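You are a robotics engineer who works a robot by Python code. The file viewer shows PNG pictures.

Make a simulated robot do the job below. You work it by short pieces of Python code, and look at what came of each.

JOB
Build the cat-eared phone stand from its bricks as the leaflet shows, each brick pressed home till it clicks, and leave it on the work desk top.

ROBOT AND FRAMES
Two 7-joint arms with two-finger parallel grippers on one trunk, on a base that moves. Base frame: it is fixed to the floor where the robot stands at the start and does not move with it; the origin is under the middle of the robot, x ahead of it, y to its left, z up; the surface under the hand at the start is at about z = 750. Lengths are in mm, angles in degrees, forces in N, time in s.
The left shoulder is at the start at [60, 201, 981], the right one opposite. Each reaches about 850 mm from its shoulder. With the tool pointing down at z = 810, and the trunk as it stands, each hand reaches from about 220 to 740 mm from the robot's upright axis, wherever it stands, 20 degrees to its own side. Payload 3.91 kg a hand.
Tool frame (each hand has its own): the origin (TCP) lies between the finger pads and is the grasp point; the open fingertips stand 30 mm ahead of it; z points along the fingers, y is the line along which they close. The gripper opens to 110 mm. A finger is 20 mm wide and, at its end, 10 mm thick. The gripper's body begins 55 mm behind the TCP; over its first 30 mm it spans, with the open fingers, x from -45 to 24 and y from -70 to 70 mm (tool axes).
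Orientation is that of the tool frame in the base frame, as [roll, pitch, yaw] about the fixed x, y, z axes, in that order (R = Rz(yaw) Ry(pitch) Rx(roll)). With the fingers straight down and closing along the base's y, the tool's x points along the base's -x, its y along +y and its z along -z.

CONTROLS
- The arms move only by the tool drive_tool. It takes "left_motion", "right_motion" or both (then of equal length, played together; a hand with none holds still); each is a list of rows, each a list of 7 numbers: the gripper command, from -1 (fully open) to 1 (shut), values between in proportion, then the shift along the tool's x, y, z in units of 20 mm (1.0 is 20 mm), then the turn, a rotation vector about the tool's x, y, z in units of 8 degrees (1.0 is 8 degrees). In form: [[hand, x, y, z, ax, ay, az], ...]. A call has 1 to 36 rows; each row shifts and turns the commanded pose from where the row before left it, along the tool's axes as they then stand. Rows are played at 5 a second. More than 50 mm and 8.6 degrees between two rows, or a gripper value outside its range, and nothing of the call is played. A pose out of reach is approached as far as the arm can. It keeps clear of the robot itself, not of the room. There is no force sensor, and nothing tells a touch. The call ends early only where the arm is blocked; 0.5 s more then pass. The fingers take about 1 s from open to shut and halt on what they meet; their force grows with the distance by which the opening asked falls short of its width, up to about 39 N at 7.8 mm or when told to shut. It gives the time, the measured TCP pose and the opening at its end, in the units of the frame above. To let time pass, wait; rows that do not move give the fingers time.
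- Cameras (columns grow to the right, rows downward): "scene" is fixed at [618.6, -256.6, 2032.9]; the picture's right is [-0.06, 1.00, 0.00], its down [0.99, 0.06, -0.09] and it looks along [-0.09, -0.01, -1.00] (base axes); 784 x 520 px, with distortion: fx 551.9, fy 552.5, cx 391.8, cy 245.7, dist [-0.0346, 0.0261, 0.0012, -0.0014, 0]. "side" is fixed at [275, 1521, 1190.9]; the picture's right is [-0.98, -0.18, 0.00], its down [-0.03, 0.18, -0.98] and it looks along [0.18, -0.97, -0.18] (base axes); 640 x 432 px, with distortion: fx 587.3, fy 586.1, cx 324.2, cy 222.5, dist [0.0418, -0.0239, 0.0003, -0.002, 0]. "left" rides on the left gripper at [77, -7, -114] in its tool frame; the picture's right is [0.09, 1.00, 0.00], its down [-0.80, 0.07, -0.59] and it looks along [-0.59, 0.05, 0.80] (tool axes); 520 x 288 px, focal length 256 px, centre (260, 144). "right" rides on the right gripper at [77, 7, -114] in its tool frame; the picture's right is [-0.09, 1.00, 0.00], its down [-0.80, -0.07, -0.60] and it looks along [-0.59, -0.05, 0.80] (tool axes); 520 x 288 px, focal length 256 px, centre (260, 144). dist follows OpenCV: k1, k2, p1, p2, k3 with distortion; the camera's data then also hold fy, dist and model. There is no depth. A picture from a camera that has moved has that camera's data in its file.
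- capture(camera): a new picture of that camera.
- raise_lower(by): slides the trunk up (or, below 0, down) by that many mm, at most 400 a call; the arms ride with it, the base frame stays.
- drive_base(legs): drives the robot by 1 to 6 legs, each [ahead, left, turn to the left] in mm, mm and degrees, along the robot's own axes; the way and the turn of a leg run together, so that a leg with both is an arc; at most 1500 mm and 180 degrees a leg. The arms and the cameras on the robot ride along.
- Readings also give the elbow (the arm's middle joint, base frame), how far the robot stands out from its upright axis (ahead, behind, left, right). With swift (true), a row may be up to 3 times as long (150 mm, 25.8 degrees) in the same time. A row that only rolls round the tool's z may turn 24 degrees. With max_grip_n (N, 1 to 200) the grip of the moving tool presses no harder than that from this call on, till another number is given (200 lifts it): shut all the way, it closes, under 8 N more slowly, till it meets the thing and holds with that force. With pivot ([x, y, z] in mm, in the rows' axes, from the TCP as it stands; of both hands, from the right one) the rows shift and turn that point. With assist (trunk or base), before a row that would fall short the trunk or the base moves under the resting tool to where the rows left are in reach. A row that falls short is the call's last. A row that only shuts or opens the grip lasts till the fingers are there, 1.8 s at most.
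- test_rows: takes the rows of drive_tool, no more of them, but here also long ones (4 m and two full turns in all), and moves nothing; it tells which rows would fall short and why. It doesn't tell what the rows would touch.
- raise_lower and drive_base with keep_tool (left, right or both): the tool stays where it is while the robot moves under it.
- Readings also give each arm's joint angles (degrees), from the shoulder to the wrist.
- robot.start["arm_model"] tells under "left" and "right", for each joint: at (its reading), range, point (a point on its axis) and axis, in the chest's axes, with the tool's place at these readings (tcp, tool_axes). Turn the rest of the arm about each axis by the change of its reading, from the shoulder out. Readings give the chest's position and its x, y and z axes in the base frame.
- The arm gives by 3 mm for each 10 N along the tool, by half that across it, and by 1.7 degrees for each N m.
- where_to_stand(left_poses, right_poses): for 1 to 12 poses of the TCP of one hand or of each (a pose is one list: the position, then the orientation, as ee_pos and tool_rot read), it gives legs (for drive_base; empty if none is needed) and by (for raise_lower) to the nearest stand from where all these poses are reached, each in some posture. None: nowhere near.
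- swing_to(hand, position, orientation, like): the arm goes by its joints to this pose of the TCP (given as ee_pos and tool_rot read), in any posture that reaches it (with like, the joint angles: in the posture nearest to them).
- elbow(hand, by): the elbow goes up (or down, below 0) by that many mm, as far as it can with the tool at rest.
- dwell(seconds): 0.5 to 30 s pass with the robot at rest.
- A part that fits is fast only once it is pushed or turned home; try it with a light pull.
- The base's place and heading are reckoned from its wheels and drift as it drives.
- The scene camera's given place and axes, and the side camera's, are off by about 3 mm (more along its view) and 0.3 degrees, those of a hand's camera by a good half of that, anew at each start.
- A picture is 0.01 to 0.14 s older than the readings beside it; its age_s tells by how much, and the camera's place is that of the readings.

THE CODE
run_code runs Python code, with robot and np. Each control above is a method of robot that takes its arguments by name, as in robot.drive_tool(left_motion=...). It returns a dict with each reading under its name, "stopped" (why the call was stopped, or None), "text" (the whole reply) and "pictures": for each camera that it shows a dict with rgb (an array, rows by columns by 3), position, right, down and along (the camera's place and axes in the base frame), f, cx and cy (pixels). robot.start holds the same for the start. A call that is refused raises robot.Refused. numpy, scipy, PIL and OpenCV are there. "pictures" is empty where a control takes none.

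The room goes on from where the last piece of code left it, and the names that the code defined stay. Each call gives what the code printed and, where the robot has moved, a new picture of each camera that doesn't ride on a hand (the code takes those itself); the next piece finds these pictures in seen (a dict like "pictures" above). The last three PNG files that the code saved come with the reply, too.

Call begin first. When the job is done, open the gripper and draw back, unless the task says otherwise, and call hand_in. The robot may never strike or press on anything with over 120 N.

Request:
begin()

```text
The code runs in /workdir/runs/start0.
time: 0.0
left_ee_pos: [483.8, 142.2, 1051.8]
left_tool_rot: [-180.0, -0.1, -180.0]
left_finger_gap: 109.7
left_joint angles: [-21.8, 25.0, -3.1, 77.3, -17.7, 84.6, 21.6]
left_elbow: [192.0, 255.8, 1286.4]
right_ee_pos: [478.0, -259.0, 993.1]
right_tool_rot: [180.0, -0.2, 180.0]
right_finger_gap: 110.1
right_joint angles: [-9.8, 20.8, -9.4, 86.5, -17.4, 74.0, 6.0]
right_elbow: [177.1, -289.6, 1285.6]
trunk travel left (down, up): [-425.0, 165.0]
robot x, y, heading: [-1.8, -2.1, 0.1]
stands out: [532.0, 287.0, 327.0, 352.0]
chest position: [2.3, -0.5, 980.8]
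chest axes: [[1.0, 0.0, -0.0019], [0.0, 1.0, 0.0003], [0.0019, -0.0003, 1.0]]
at 0 s; pictures: scene, side
```

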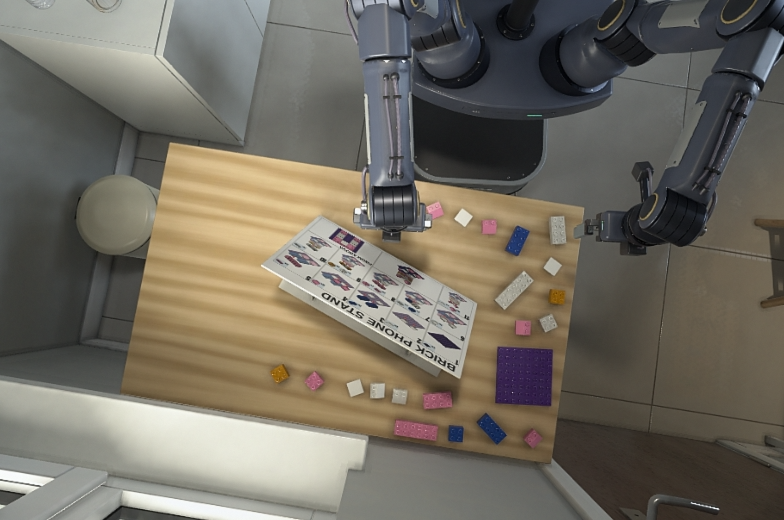

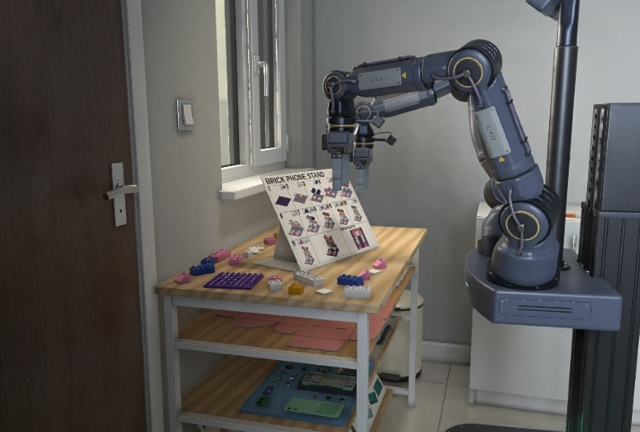

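```python
from PIL import Image
import cv2, json
print(robot.start.keys())
print(robot.start['arm_model'])
for c in ['left','right']:
    r=robot.capture(camera=c)
    p=r['pictures'][c]
    print({k:v for k,v in p.items() if k!='rgb'})
    Image.fromarray(p['rgb']).resize((1040,576),Image.LANCZOS).save(c+'.png')
p=robot.start['pictures']['scene']
print({k:v for k,v in p.items() if k!='rgb'})
Image.fromarray(p['rgb'][170:480,240:610]).resize((1480,1240),Image.LANCZOS).save('sc.png')
```

```text
dict_keys(['stopped', 'text', 'time', 'left_ee_pos', 'left_tool_rot', 'left_finger_gap', 'left_joint angles', 'left_elbow', 'right_ee_pos', 'right_tool_rot', 'right_finger_gap', 'right_joint angles', 'right_elbow', 'trunk travel left (down, up)', 'robot x, y, heading', 'stands out', 'chest position', 'chest axes', 'pictures', 'arm_model'])
{'left': {'at': [-21.75, 25.01, -3.14, 77.27, -17.71, 84.65, 21.55], 'range': [[-129.0, 129.0], [-84.0, 118.0], [-147.0, 147.0], [2.0, 152.0], [-164.0, 164.0], [-115.0, 115.0], [-172.0, 172.0]], 'point': [[58.4, 146.4, -150.9], [58.1, 201.7, 0.3], [97.8, 218.3, 92.1], [190.3, 257.0, 306.4], [282.8, 220.5, 297.4], [479.3, 142.9, 278.2], [479.5, 142.9, 208.2]], 'axis': [[-0.0018, 0.3431, 0.9393], [0.3712, 0.8724, -0.318], [-0.391, -0.1638, -0.9057], [0.3245, 0.8963, -0.3022], [-0.9263, 0.3658, 0.0904], [0.3674, 0.9301, 0.0009], [-0.003, 0.0002, 1.0]], 'slides': [False, False, False, False, False, False, False], 'tcp': [479.9, 142.8, 73.2], 'tool_axes': [[-1.0, 0.0001, -0.003], [0.0001, 1.0, -0.0002], [0.003, -0.0002, -1.0]]}, 'right': {'at': [-9.85, 20.78, -9.43, 86.49, -17.39, 74.02, 5.97], 'range': [[-129.0, 129.0], [-84.0, 118.0], [-147.0, 147.0], [2.0, 152.0], [-164.0, 164.0], [-115.0, 115.0], [-172.0, 172.0]], 'point': [[58.4, -146.0, -150.8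], [58.1, -201.2, 0.4], [93.4, -227.9, 91.6], [175.7, -290.2, 304.5], [271.2, -280.2, 277.3], [474.2, -259.0, 219.5], [474.4, -258.9, 149.5]], 'axis': [[0.0018, 0.3427, -0.9395], [-0.1717, 0.9256, 0.3373], [0.3478, -0.2634, 0.8998], [-0.0183, 0.9576, 0.2874], [0.9569, 0.1001, -0.2725], [-0.1041, 0.9946, -0.0002], [0.0029, 0.0001, -1.0]], 'slides': [False, False, False, False, False, False, False], 'tcp': [474.8, -258.9, 14.5], 'tool_axes': [[-1.0, -0.0001, -0.0029], [-0.0001, 1.0, 0.0001], [0.0029, 0.0001, -1.0]]}}
{'position': array([ 406.5,  135.8, 1166.4]), 'right': array([-0.0877,  0.9961,  0.    ]), 'down': array([0.8011, 0.0706, 0.5944]), 'along': array([ 0.5921,  0.0522, -0.8042]), 'f': 256.2, 'cx': 260.0, 'cy': 144.0, 'age_s': 0.031}
{'position': array([ 401.9, -251.7, 1107.2]), 'right': array([8.820e-02, 9.961e-01, 2.000e-04]), 'down': array([ 0.8009, -0.071 ,  0.5945]), 'along': array([ 0.5922, -0.0523, -0.8041]), 'f': 256.2, 'cx': 260.0, 'cy': 144.0, 'age_s': 0.033}
{'position': array([ 618.6, -256.6, 2032.9]), 'right': array([-0.0589,  0.9983,  0.    ]), 'down': array([ 0.9945,  0.0586, -0.0867]), 'along': array([-0.0866, -0.0051, -0.9962]), 'f': 551.9, 'cx': 391.8, 'cy': 245.7, 'fy': 552.5, 'dist': array([-0.0346,  0.0261,  0.0012, -0.0014,  0.    ]), 'model': 'radial', 'age_s': 0.042}
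at 0 s; pictures: left.png, right.png, sc.png
```

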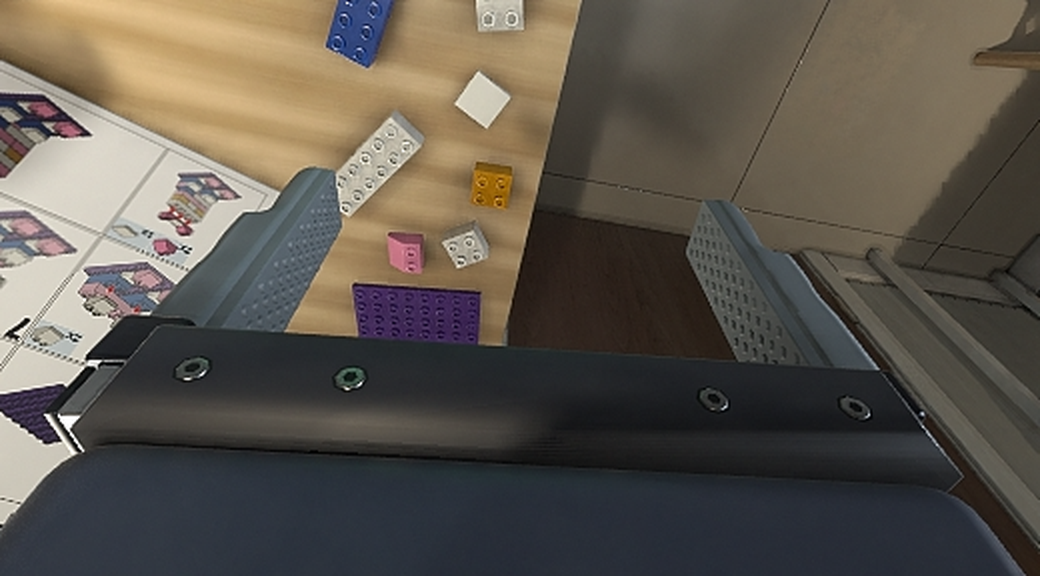

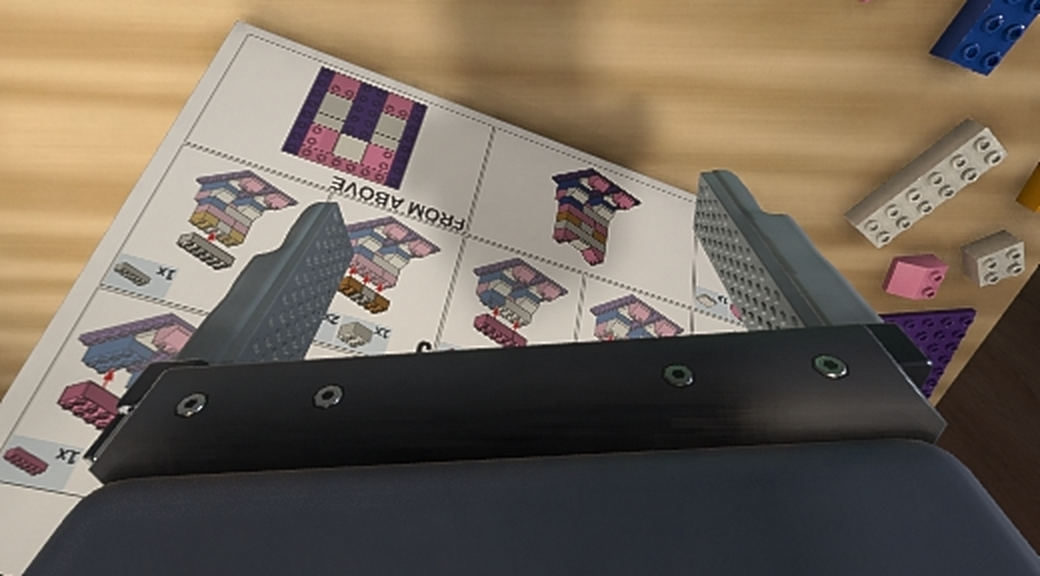

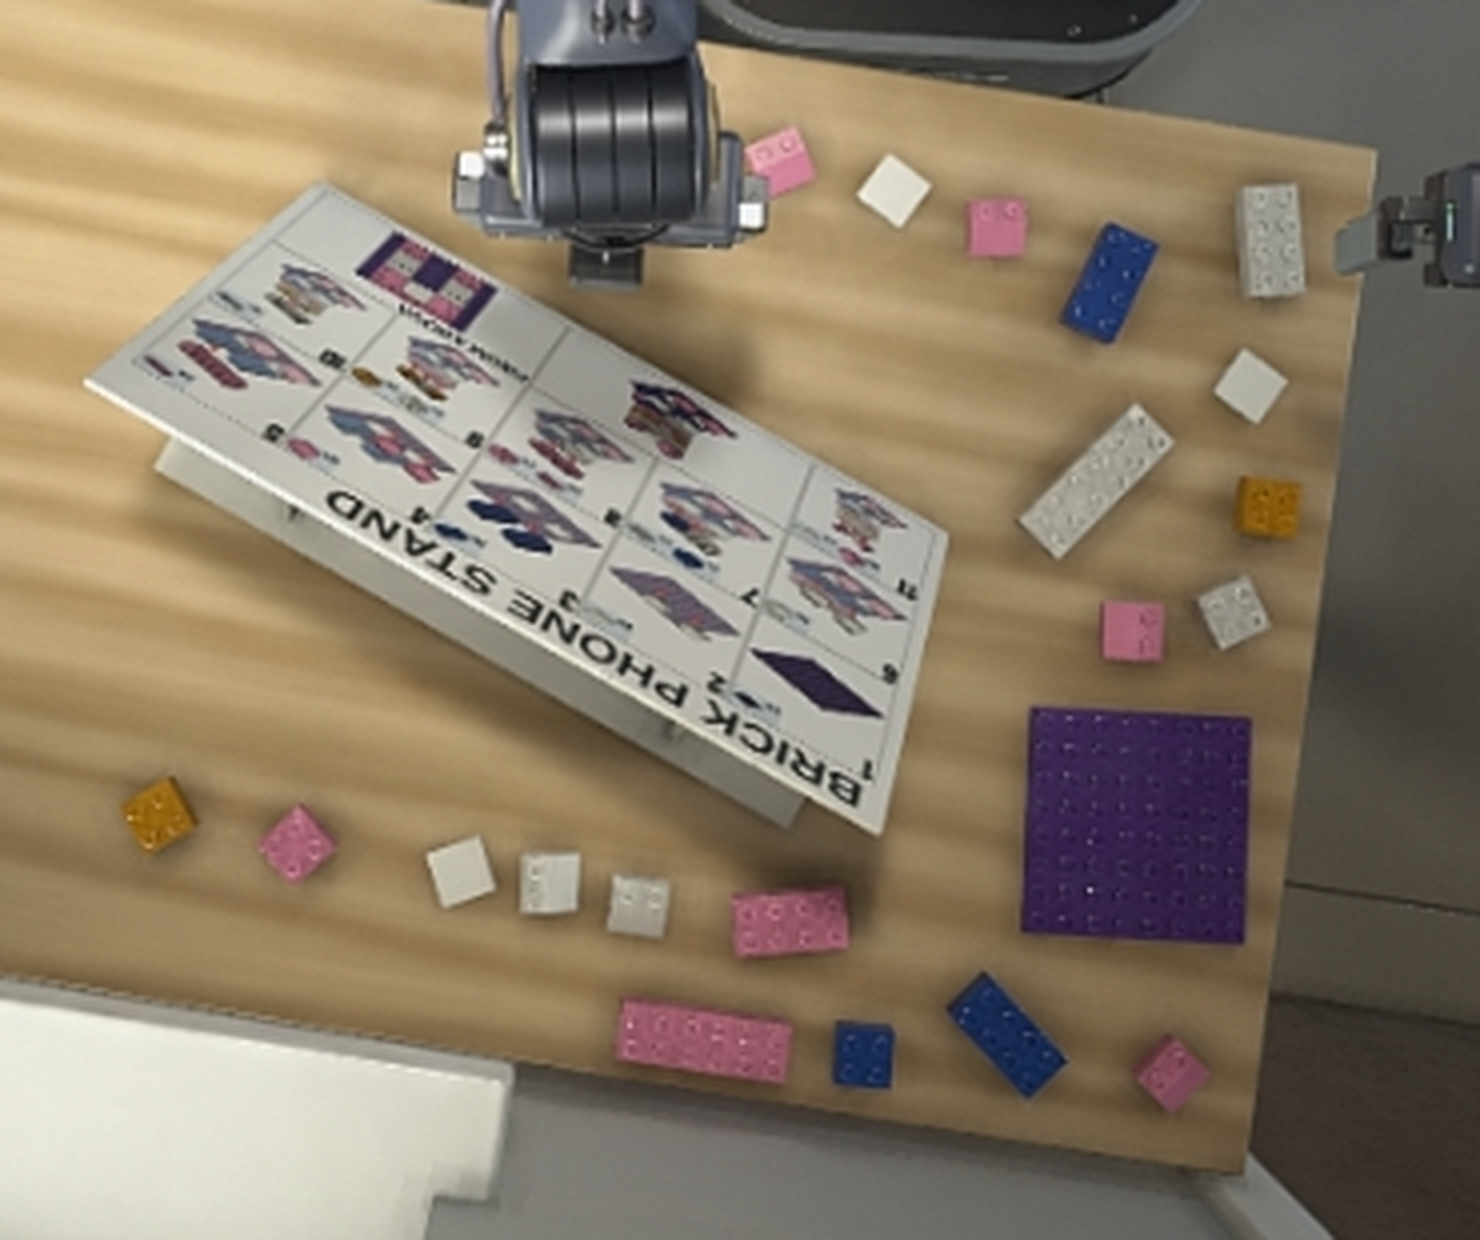

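```python
from scipy.spatial.transform import Rotation as Rot
np.set_printoptions(precision=2,suppress=True,linewidth=150)
def Rm(rpy): return Rot.from_euler('xyz',rpy,degrees=True).as_matrix()
def rpy(R): return Rot.from_matrix(R).as_euler('xyz',degrees=True)
def camK(p):
    return np.array([[p['f'],0,p['cx']],[0,p.get('fy',p['f']),p['cy']],[0,0,1.]]), np.array(p.get('dist',np.zeros(5)),float)
def camR(p): return np.array([p['right'],p['down'],p['along']],float)
def ray(p,uv):
    K,d=camK(p)
    n=cv2.undistortPoints(np.array(uv,float).reshape(-1,1,2),K,d).reshape(-1,2)
    v=np.c_[n,np.ones(len(n))]@camR(p)
    return v/np.linalg.norm(v,axis=1)[:,None]
def onz(p,uv,z):
    v=ray(p,uv); o=np.array(p['position'])
    return (o+v*((z-o[2])/v[:,2])[:,None]).squeeze()
def proj(p,X):
    K,d=camK(p); X=np.array(X,float).reshape(-1,3)
    c=(X-p['position'])@camR(p).T
    return cv2.projectPoints(c,np.zeros(3),np.zeros(3),K,d)[0].reshape(-1,2)
def tri(obs):
    A=np.zeros((3,3));b=np.zeros(3)
    for p,uv in obs:
        v=ray(p,uv)[0];M=np.eye(3)-np.outer(v,v);A+=M;b+=M@p['position']
    X=np.linalg.solve(A,b)
    return X,[np.round(proj(p,X)[0]-uv,1) for p,uv in obs]
sc=robot.start['pictures']['scene']; sd=robot.start['pictures']['side']
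for a,b in [((320,216),(380,247)),((477,303),(305,272)),((262,265),(331,169)),((459,378),(261,177)),((584,207),(388,308)),((551,463),(157,287))]:
    print(tri([(sc,a),(sd,b)]))
print(onz(sc,[(584,207),(551,463),(170,143),(122,394)],750))
print(onz(sc,[(498,347),(552,349),(551,405),(495,403)],755))
Image.fromarray(sd['rgb'][150:330,140:440]).resize((1500,900),Image.LANCZOS).save('sd.png')
```

```text
(array([ 444.1 , -436.15,  746.97]), [array([-0.1, -1.2]), array([-0.8,  0.1])])
(array([624.7 , -59.26, 751.2 ]), [array([-0.2, -1.6]), array([-1.2, -0. ])])
(array([ 600.46, -496.71, 1007.6 ]), [array([ 1.3, 11.3]), array([ 6.1, -0.5])])
(array([ 764.27, -125.19, 1012.78]), [array([0.1, 0.2]), array([0.2, 0. ])])
(array([376.93, 187.22, 740.08]), [array([-0.1, -4.2]), array([-4.2,  0.5])])
(array([979.63, 128.42, 744.02]), [array([-0.2, -0.7]), array([-0.5, -0.1])])
[[ 388.73  184.47  750.  ]
 [ 979.33  127.25  750.  ]
 [ 292.79 -805.2   750.  ]
 [ 883.59 -860.51  750.  ]]
[[725.58  -6.19 755.  ]
 [723.1  118.32 755.  ]
 [849.26 120.75 755.  ]
 [851.84  -7.35 755.  ]]
at 0 s; pictures: sd.png
```

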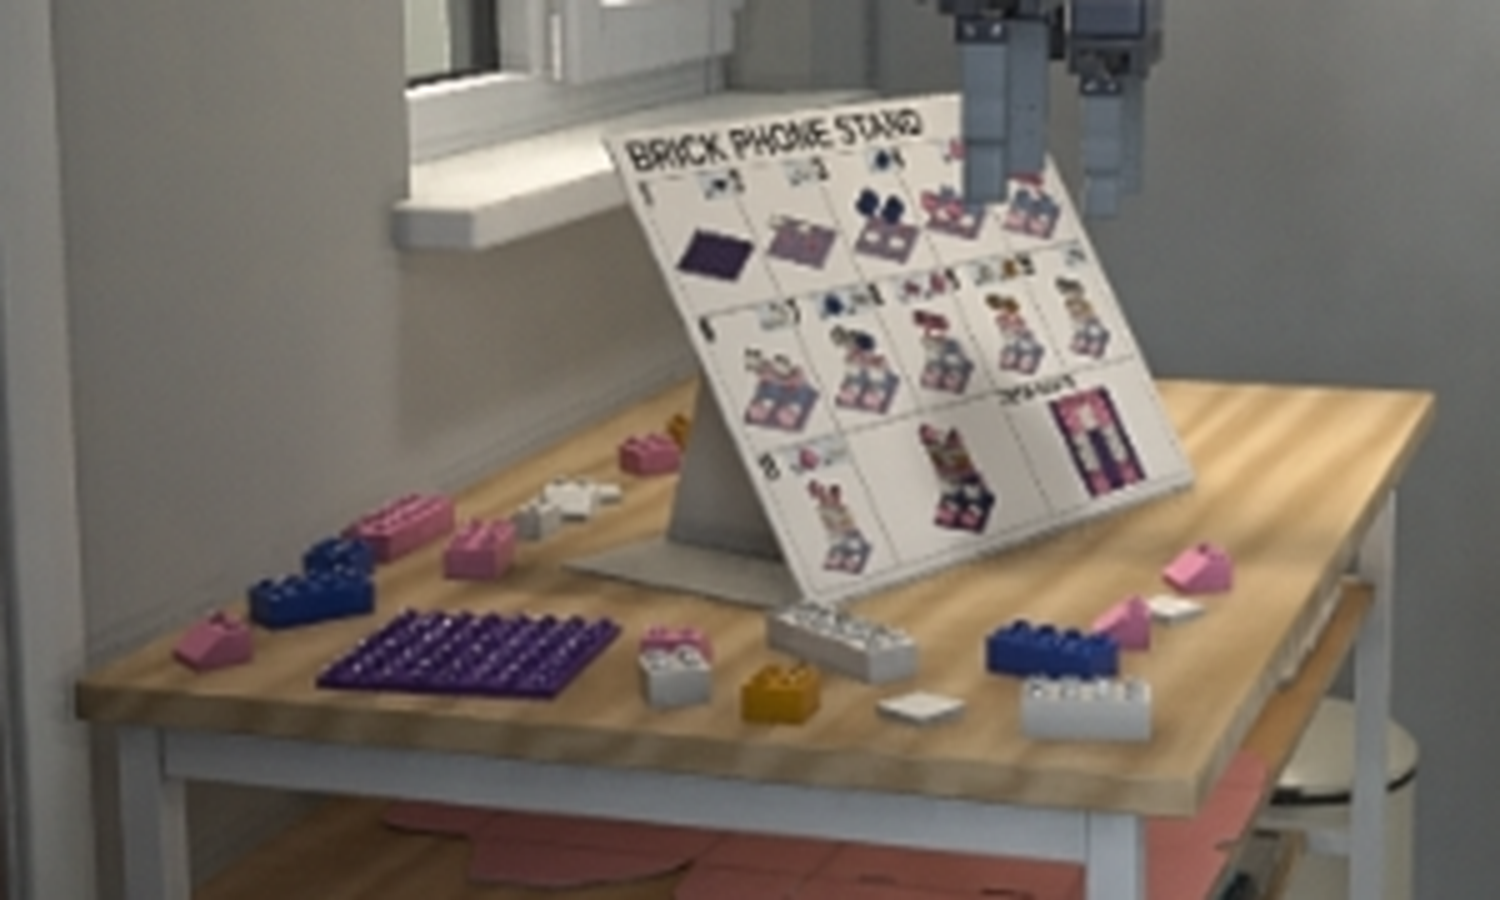

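```python
S={'last':robot.start}
GR={'left':-1.,'right':-1.}
CMD={}
def upd(r):
    if 'left_ee_pos' in r: S['last']=r
    return r
def pose(h):
    r=S['last']; return np.array(r[h+'_ee_pos'],float),Rm(r[h+'_tool_rot'])
def mkrows(p0,R0,p1,R1,g,step=35,astep=7,nmin=1):
    rv=Rot.from_matrix(R0.T@R1).as_rotvec()
    n=int(max(nmin,np.ceil(np.linalg.norm(p1-p0)/step-1e-9),np.ceil(np.degrees(np.linalg.norm(rv))/astep-1e-9)))
    rows=[];R=R0.copy();dR=Rot.from_rotvec(rv/n).as_matrix()
    for i in range(n):
        d=R.T@((p1-p0)/n)
        rows.append([float(g)]+list(map(float,d/20))+list(map(float,np.degrees(rv/n)/8)))
        R=R@dR
    return rows
def path(h,wps,g=None,step=35,astep=7,start=None):
    p,R=start if start is not None else pose(h); g=GR[h] if g is None else g
    rows=[]
    for q,Q in wps:
        q=np.array(q,float);Q=R if Q is None else Q
        rows+=mkrows(p,R,q,Q,g,step,astep);p,R=q,Q
    return rows
def play(h,rows,**kw):
    for i in range(0,len(rows),36):
        r=upd(robot.drive_tool(**{h+'_motion':rows[i:i+36]},**kw))
        GR[h]=rows[min(len(rows),i+36)-1][0]
        if r['stopped']:
            print('STOPPED',r['stopped']);break
    return r
def rep(h):
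    r=S['last'];print(h,'t',r['time'],r[h+'_ee_pos'],r[h+'_tool_rot'],'gap',r[h+'_finger_gap'],'q',r[h+'_joint angles'],'elb',r[h+'_elbow'])
def test(h,wps):
    rows=path(h,wps,step=1000,astep=60)
    r=robot.test_rows(**{h+'_motion':rows});return r['text']
LA=np.array([444.,-436,749]);LB=np.array([625.,-59,749])
lu=(LA-LB)/np.linalg.norm(LA-LB)   # to the right on the sheet
lh=np.array([-lu[1],lu[0],0]); print(lh)
lv=lh*0.505+np.array([0,0,0.863]); ln=np.cross(lu,lv);print(ln)
def viewpose(u,v,dist=190,th=20,hand='right'):
    T=LB+lu*u+lv*v; C=T+ln*dist
    t=np.radians(th)
    z=-ln*np.cos(t)-lv*np.sin(t); y=-lu; x=np.cross(y,z)
    R=np.c_[x,y,z]
    return C-R@np.array([77,7 if hand=='right' else -7,-114]),R
for u,v in [(210,150),(60,220),(360,220),(360,50),(60,50)]:
    p,R=viewpose(u,v);print(p,rpy(R)); print(test('right',[(p,R)]))
```

```text
[ 0.9  -0.43  0.  ]
[-0.78  0.37  0.51]
[ 570.57 -273.58  935.8 ] [-180.     39.67  154.35]
every row is in reach
[ 667.36 -153.66  996.21] [-180.     39.67  154.35]
every row is in reach
[ 537.52 -424.1   996.21] [-180.     39.67  154.35]
every row is in reach
[ 460.12 -386.95  849.5 ] [-180.     39.67  154.35]
every row is in reach
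[ 589.97 -116.5   849.5 ] [-180.     39.67  154.35]
every row is in reach
at 0 s; pictures: scene, side
```

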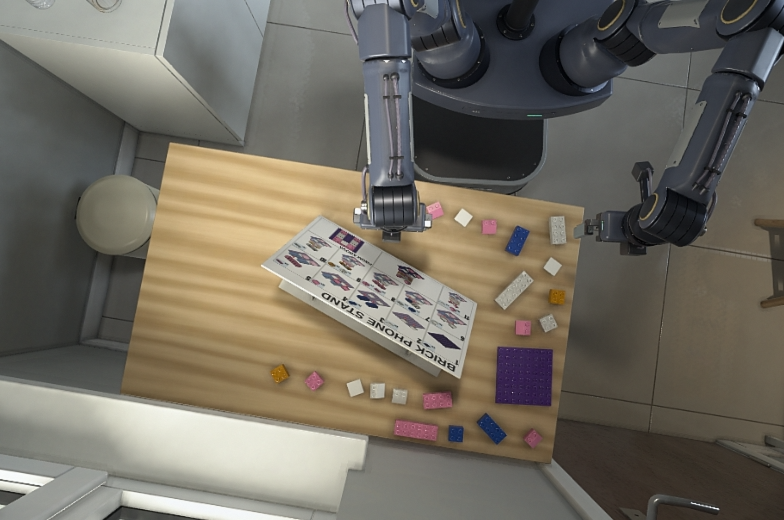

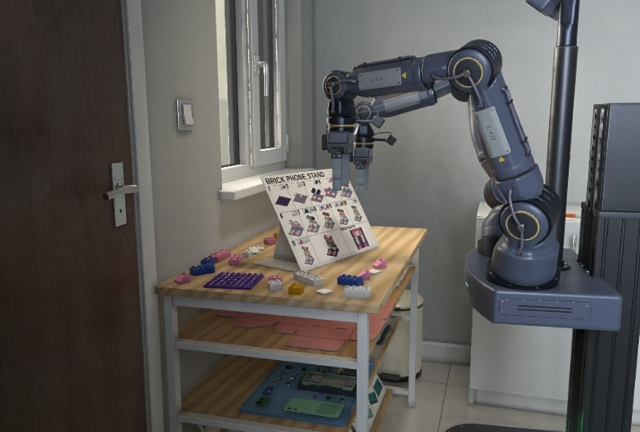

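```python
def go(h,wps,g=None,step=35,astep=7,**kw):
    return play(h,path(h,wps,g,step,astep),**kw)
def cap(c): return robot.capture(camera=c)['pictures'][c]
def save(a,name,s=2):
    im=Image.fromarray(np.ascontiguousarray(a)); im.resize((int(im.width*s),int(im.height*s)),Image.LANCZOS).save(name)
def rect(p,u0,u1,v0,v1,s=3,off=0,interp=cv2.INTER_LANCZOS4):
    U,V=np.meshgrid(np.arange(u0,u1,1/s),np.arange(v1,v0,-1/s))
    X=LB+ln*off+U[...,None]*lu+V[...,None]*lv
    c=(X-p['position'])@camR(p).T
    mx=(c[...,0]/c[...,2]*p['f']+p['cx']).astype(np.float32);my=(c[...,1]/c[...,2]*p['f']+p['cy']).astype(np.float32)
    return cv2.remap(p['rgb'],mx,my,interp)
p,R=viewpose(210,170,300)
go('right',[(p,R)]);rep('right')
P=cap('right');save(P['rgb'][::-1,::-1],'a.png',2.5)
save(rect(P,-10,430,-10,310),'b.png',1)
```

```text
right t 2.4 [493.6, -236.1, 1009.3] [179.9, 39.7, 154.3] gap 110.1 q [-29.9, 10.4, -16.5, 111.7, -61.5, 43.9, 74.5] elb [112.1, -284.5, 1304.7]
at 2 s; pictures: scene, side, a.png, b.png
```

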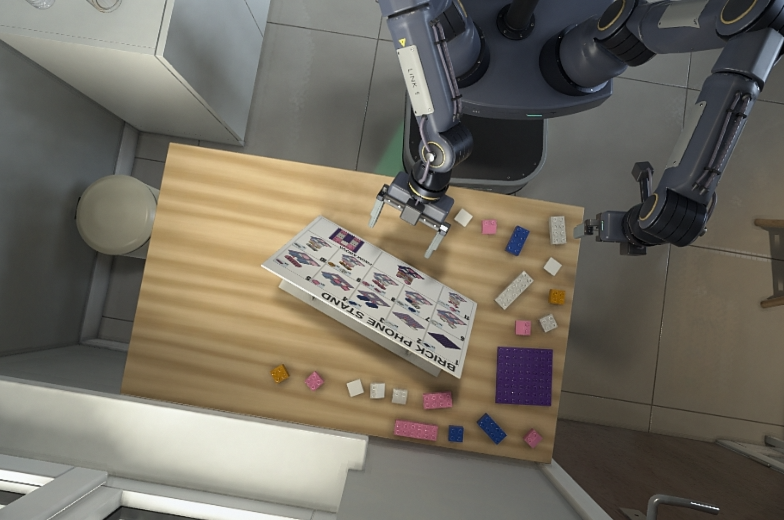

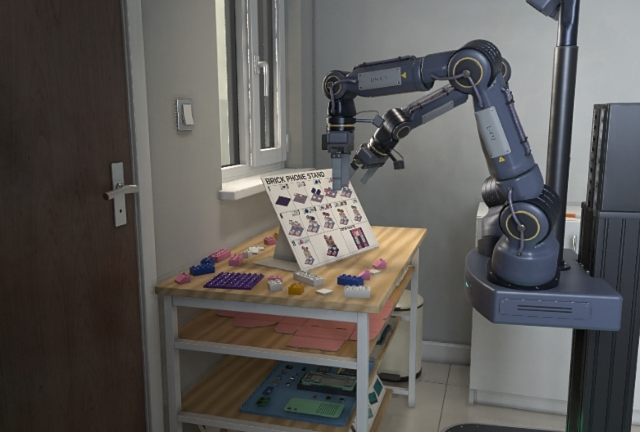

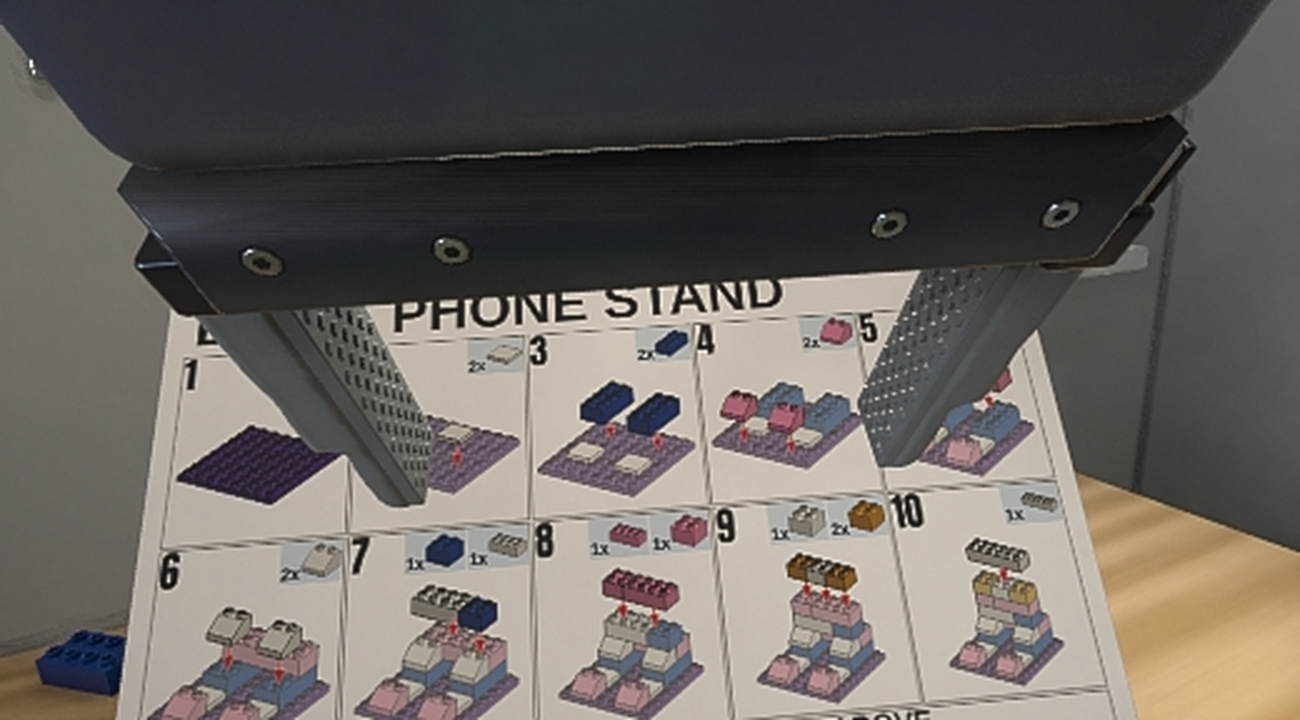

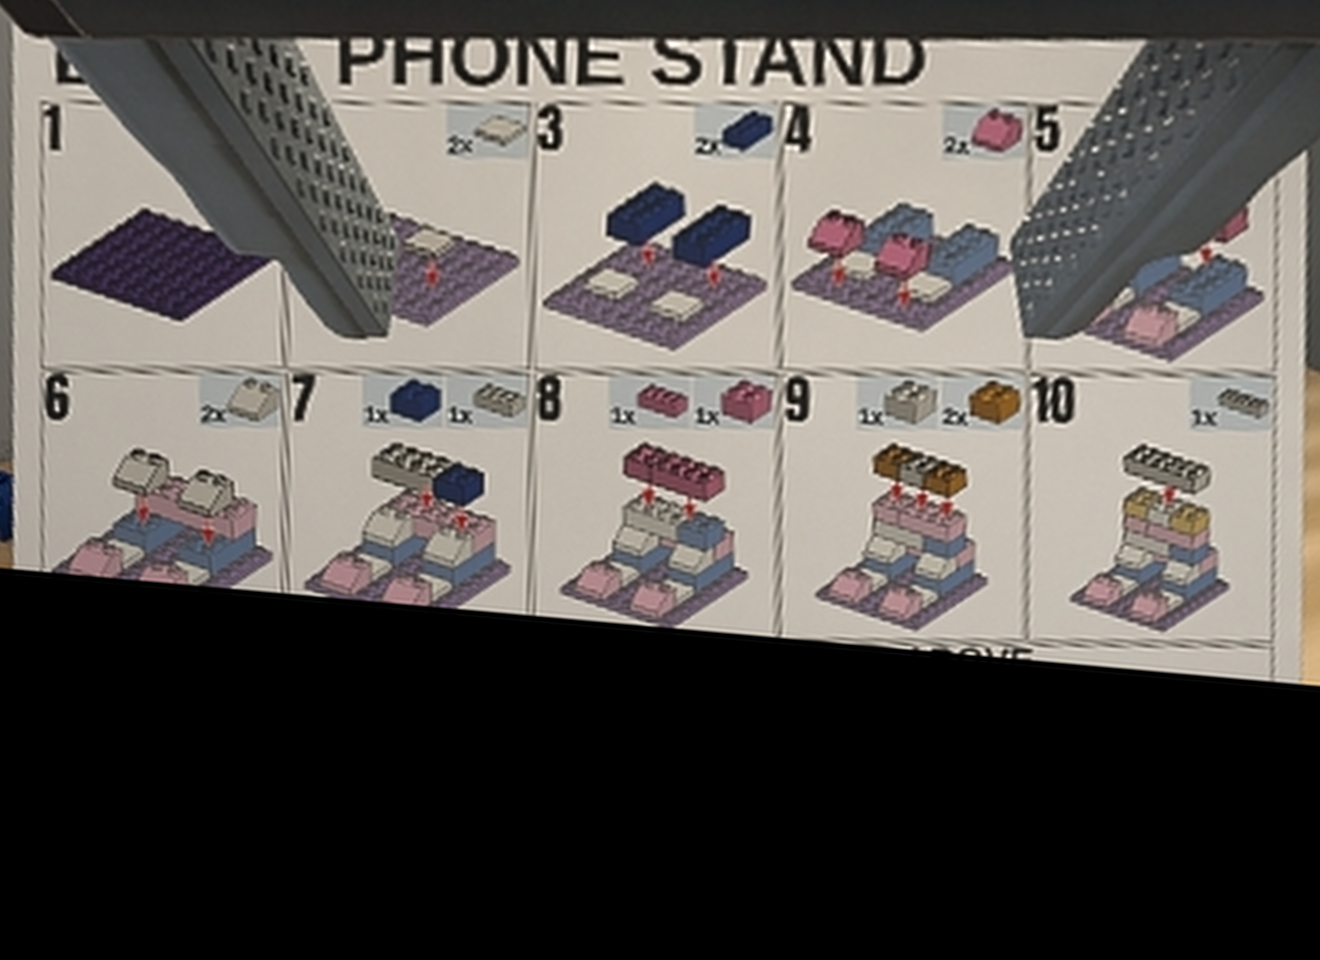

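```python
LP={}
def look(u,v,d=188,th=20):
    p,R=viewpose(u,v,d,th)
    go('right',[(p,R)])
    P=cap('right');LP[(u,v)]=P
    return P
go('right',[viewpose(340,220,230)])
for u,n in [(335,'a'),(210,'b'),(85,'c')]:
    P=look(u,220);rep('right')
    save(rect(P,u-88,u+88,180,280,s=8),n+'.png',1)
```

```text
right t 4.8 [552.7, -404.1, 993.1] [179.9, 39.6, 154.4] gap 110.1 q [-5.8, 16.4, -21.7, 96.0, -38.0, 27.6, 33.8] elb [156.7, -302.7, 1288.2]
right t 6.2 [604.8, -286.6, 996.6] [-179.6, 39.9, 154.0] gap 110.1 q [-22.1, 26.9, -24.1, 90.0, -45.3, 35.2, 54.2] elb [200.8, -250.9, 1283.7]
right t 8.3 [655.9, -176.7, 994.5] [179.8, 39.7, 154.5] gap 110.1 q [-28.7, 40.1, -21.4, 76.1, -42.4, 43.1, 60.2] elb [250.8, -194.3, 1261.3]
at 8 s; pictures: scene, side, a.png, b.png, c.png
```

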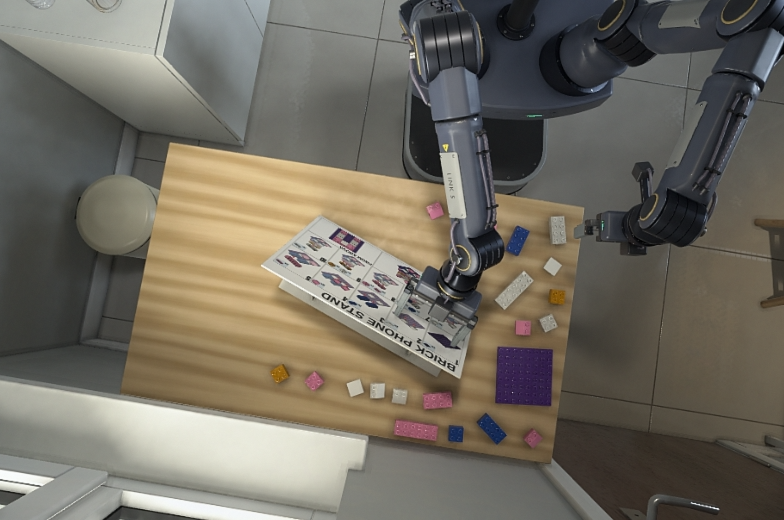

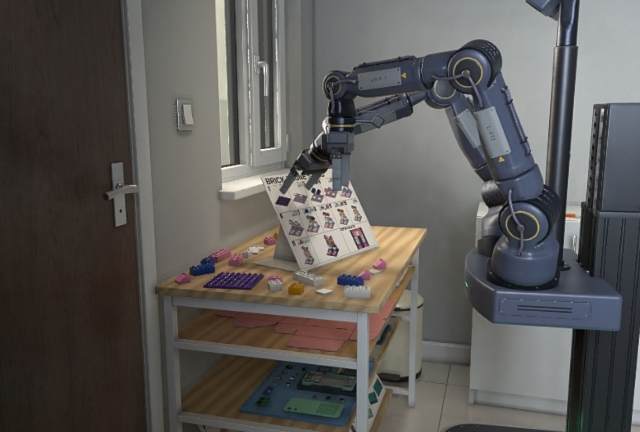

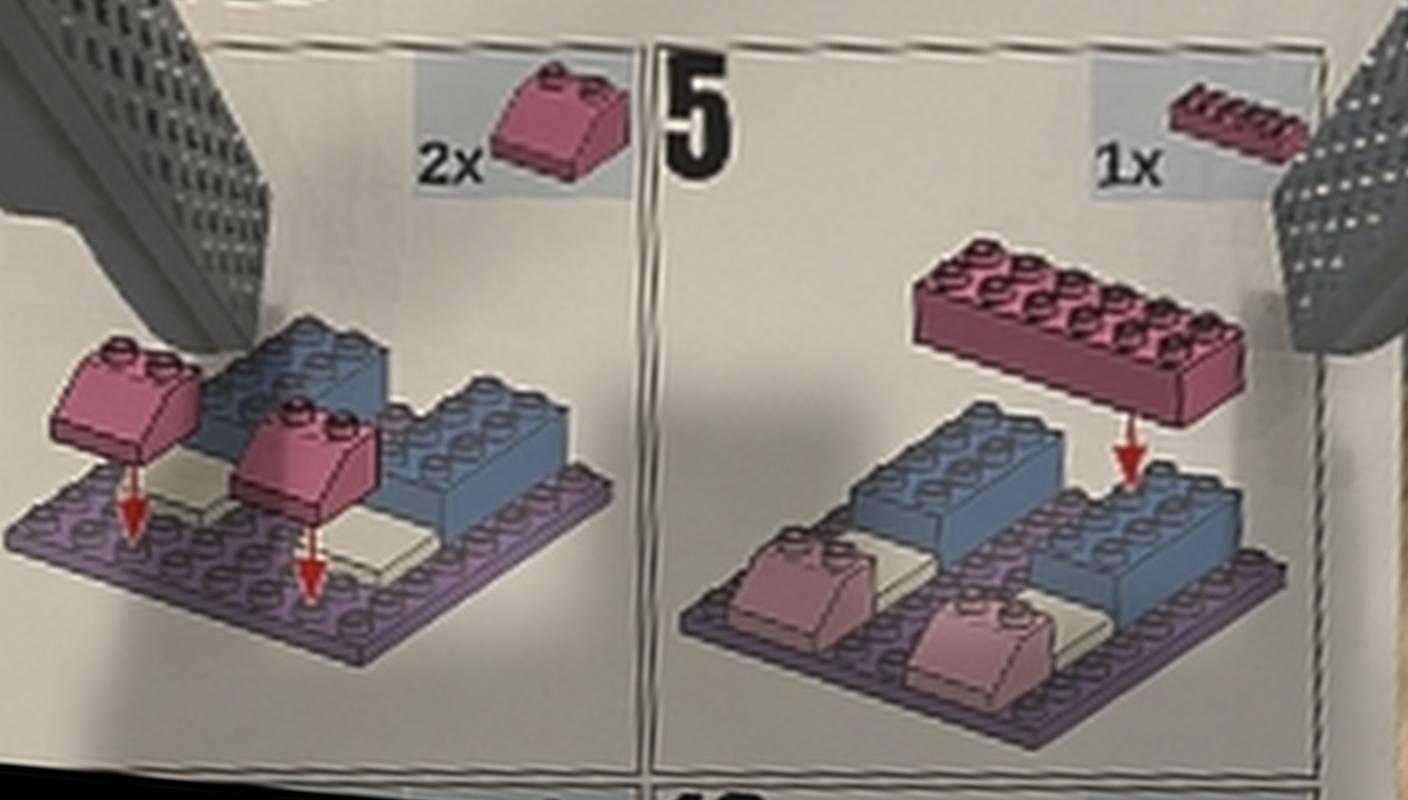

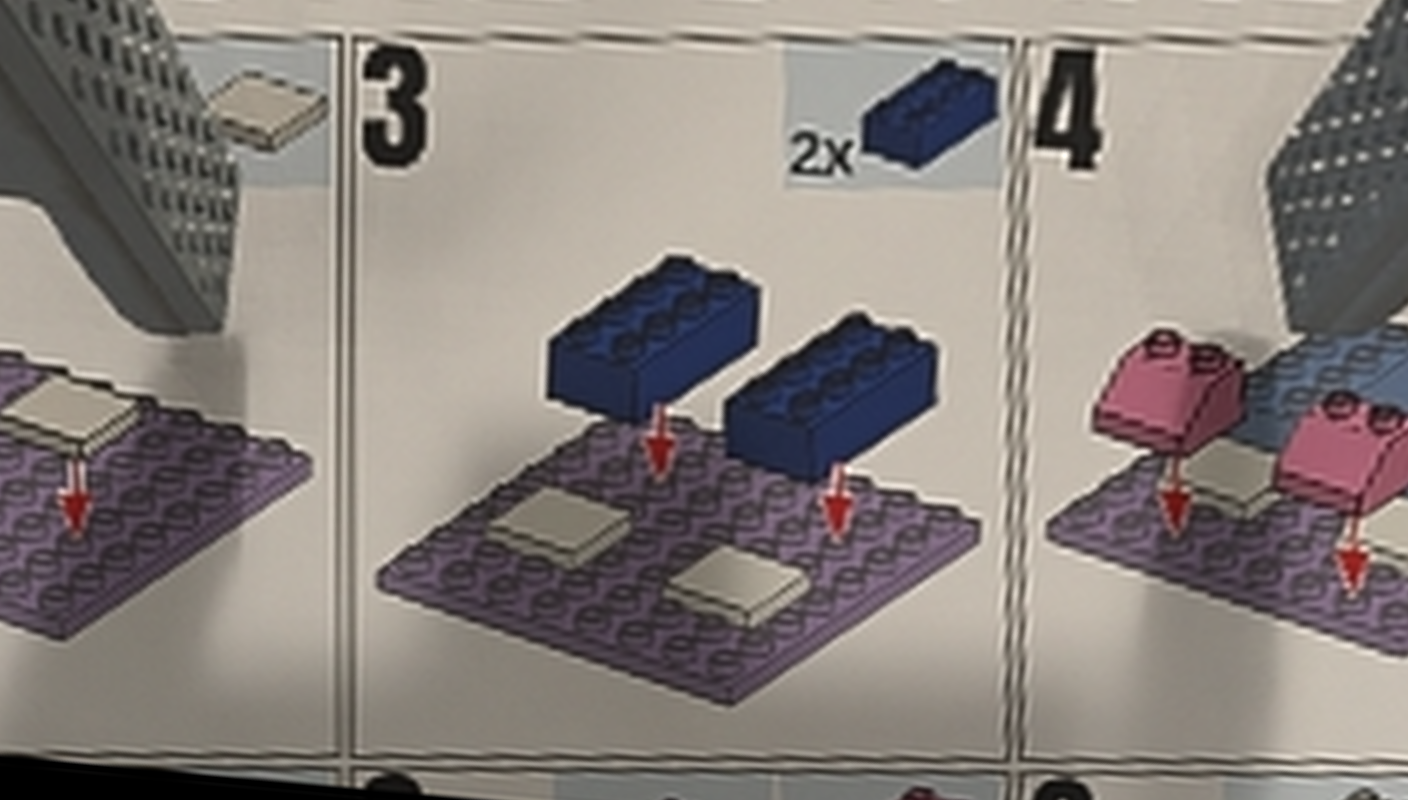

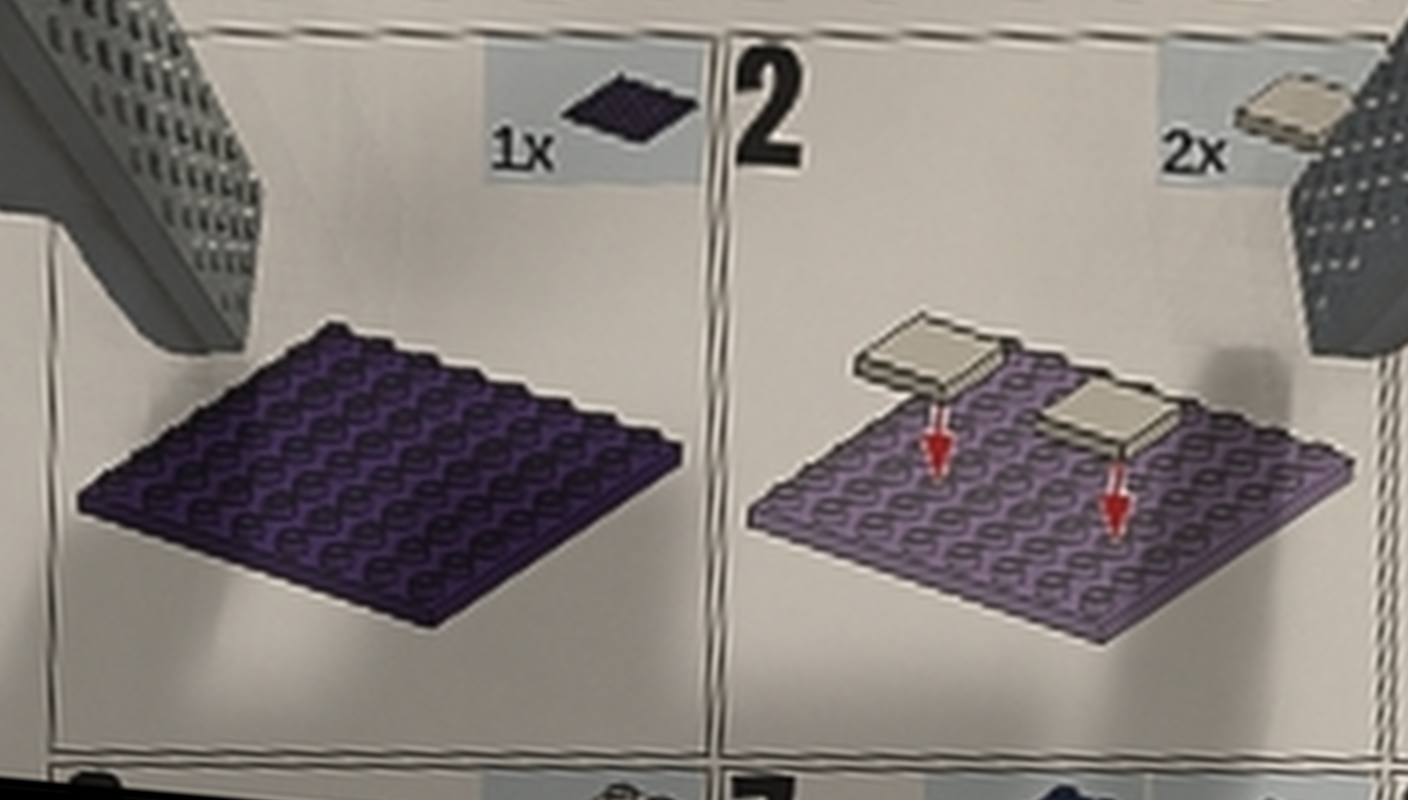

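```python
for u,n in [(85,'a'),(210,'b'),(335,'c')]:
    P=look(u,128);rep('right')
    save(rect(P,u-88,u+88,90,190,s=8),n+'.png',1)
```

```text
right t 10.0 [617.6, -156.6, 915.0] [179.8, 39.7, 154.5] gap 110.1 q [-35.8, 43.9, -29.4, 90.7, -49.8, 30.4, 77.1] elb [248.3, -153.5, 1256.3]
right t 11.3 [561.4, -272.3, 918.1] [179.9, 39.6, 154.2] gap 110.1 q [-32.1, 31.2, -38.1, 105.7, -57.2, 19.2, 73.8] elb [205.9, -211.2, 1283.1]
right t 12.5 [507.6, -382.5, 916.8] [-180.0, 39.6, 154.3] gap 110.1 q [-18.5, 19.7, -39.3, 112.3, -59.2, 11.0, 59.7] elb [166.6, -277.8, 1291.2]
at 12 s; pictures: scene, side, a.png, b.png, c.png
```

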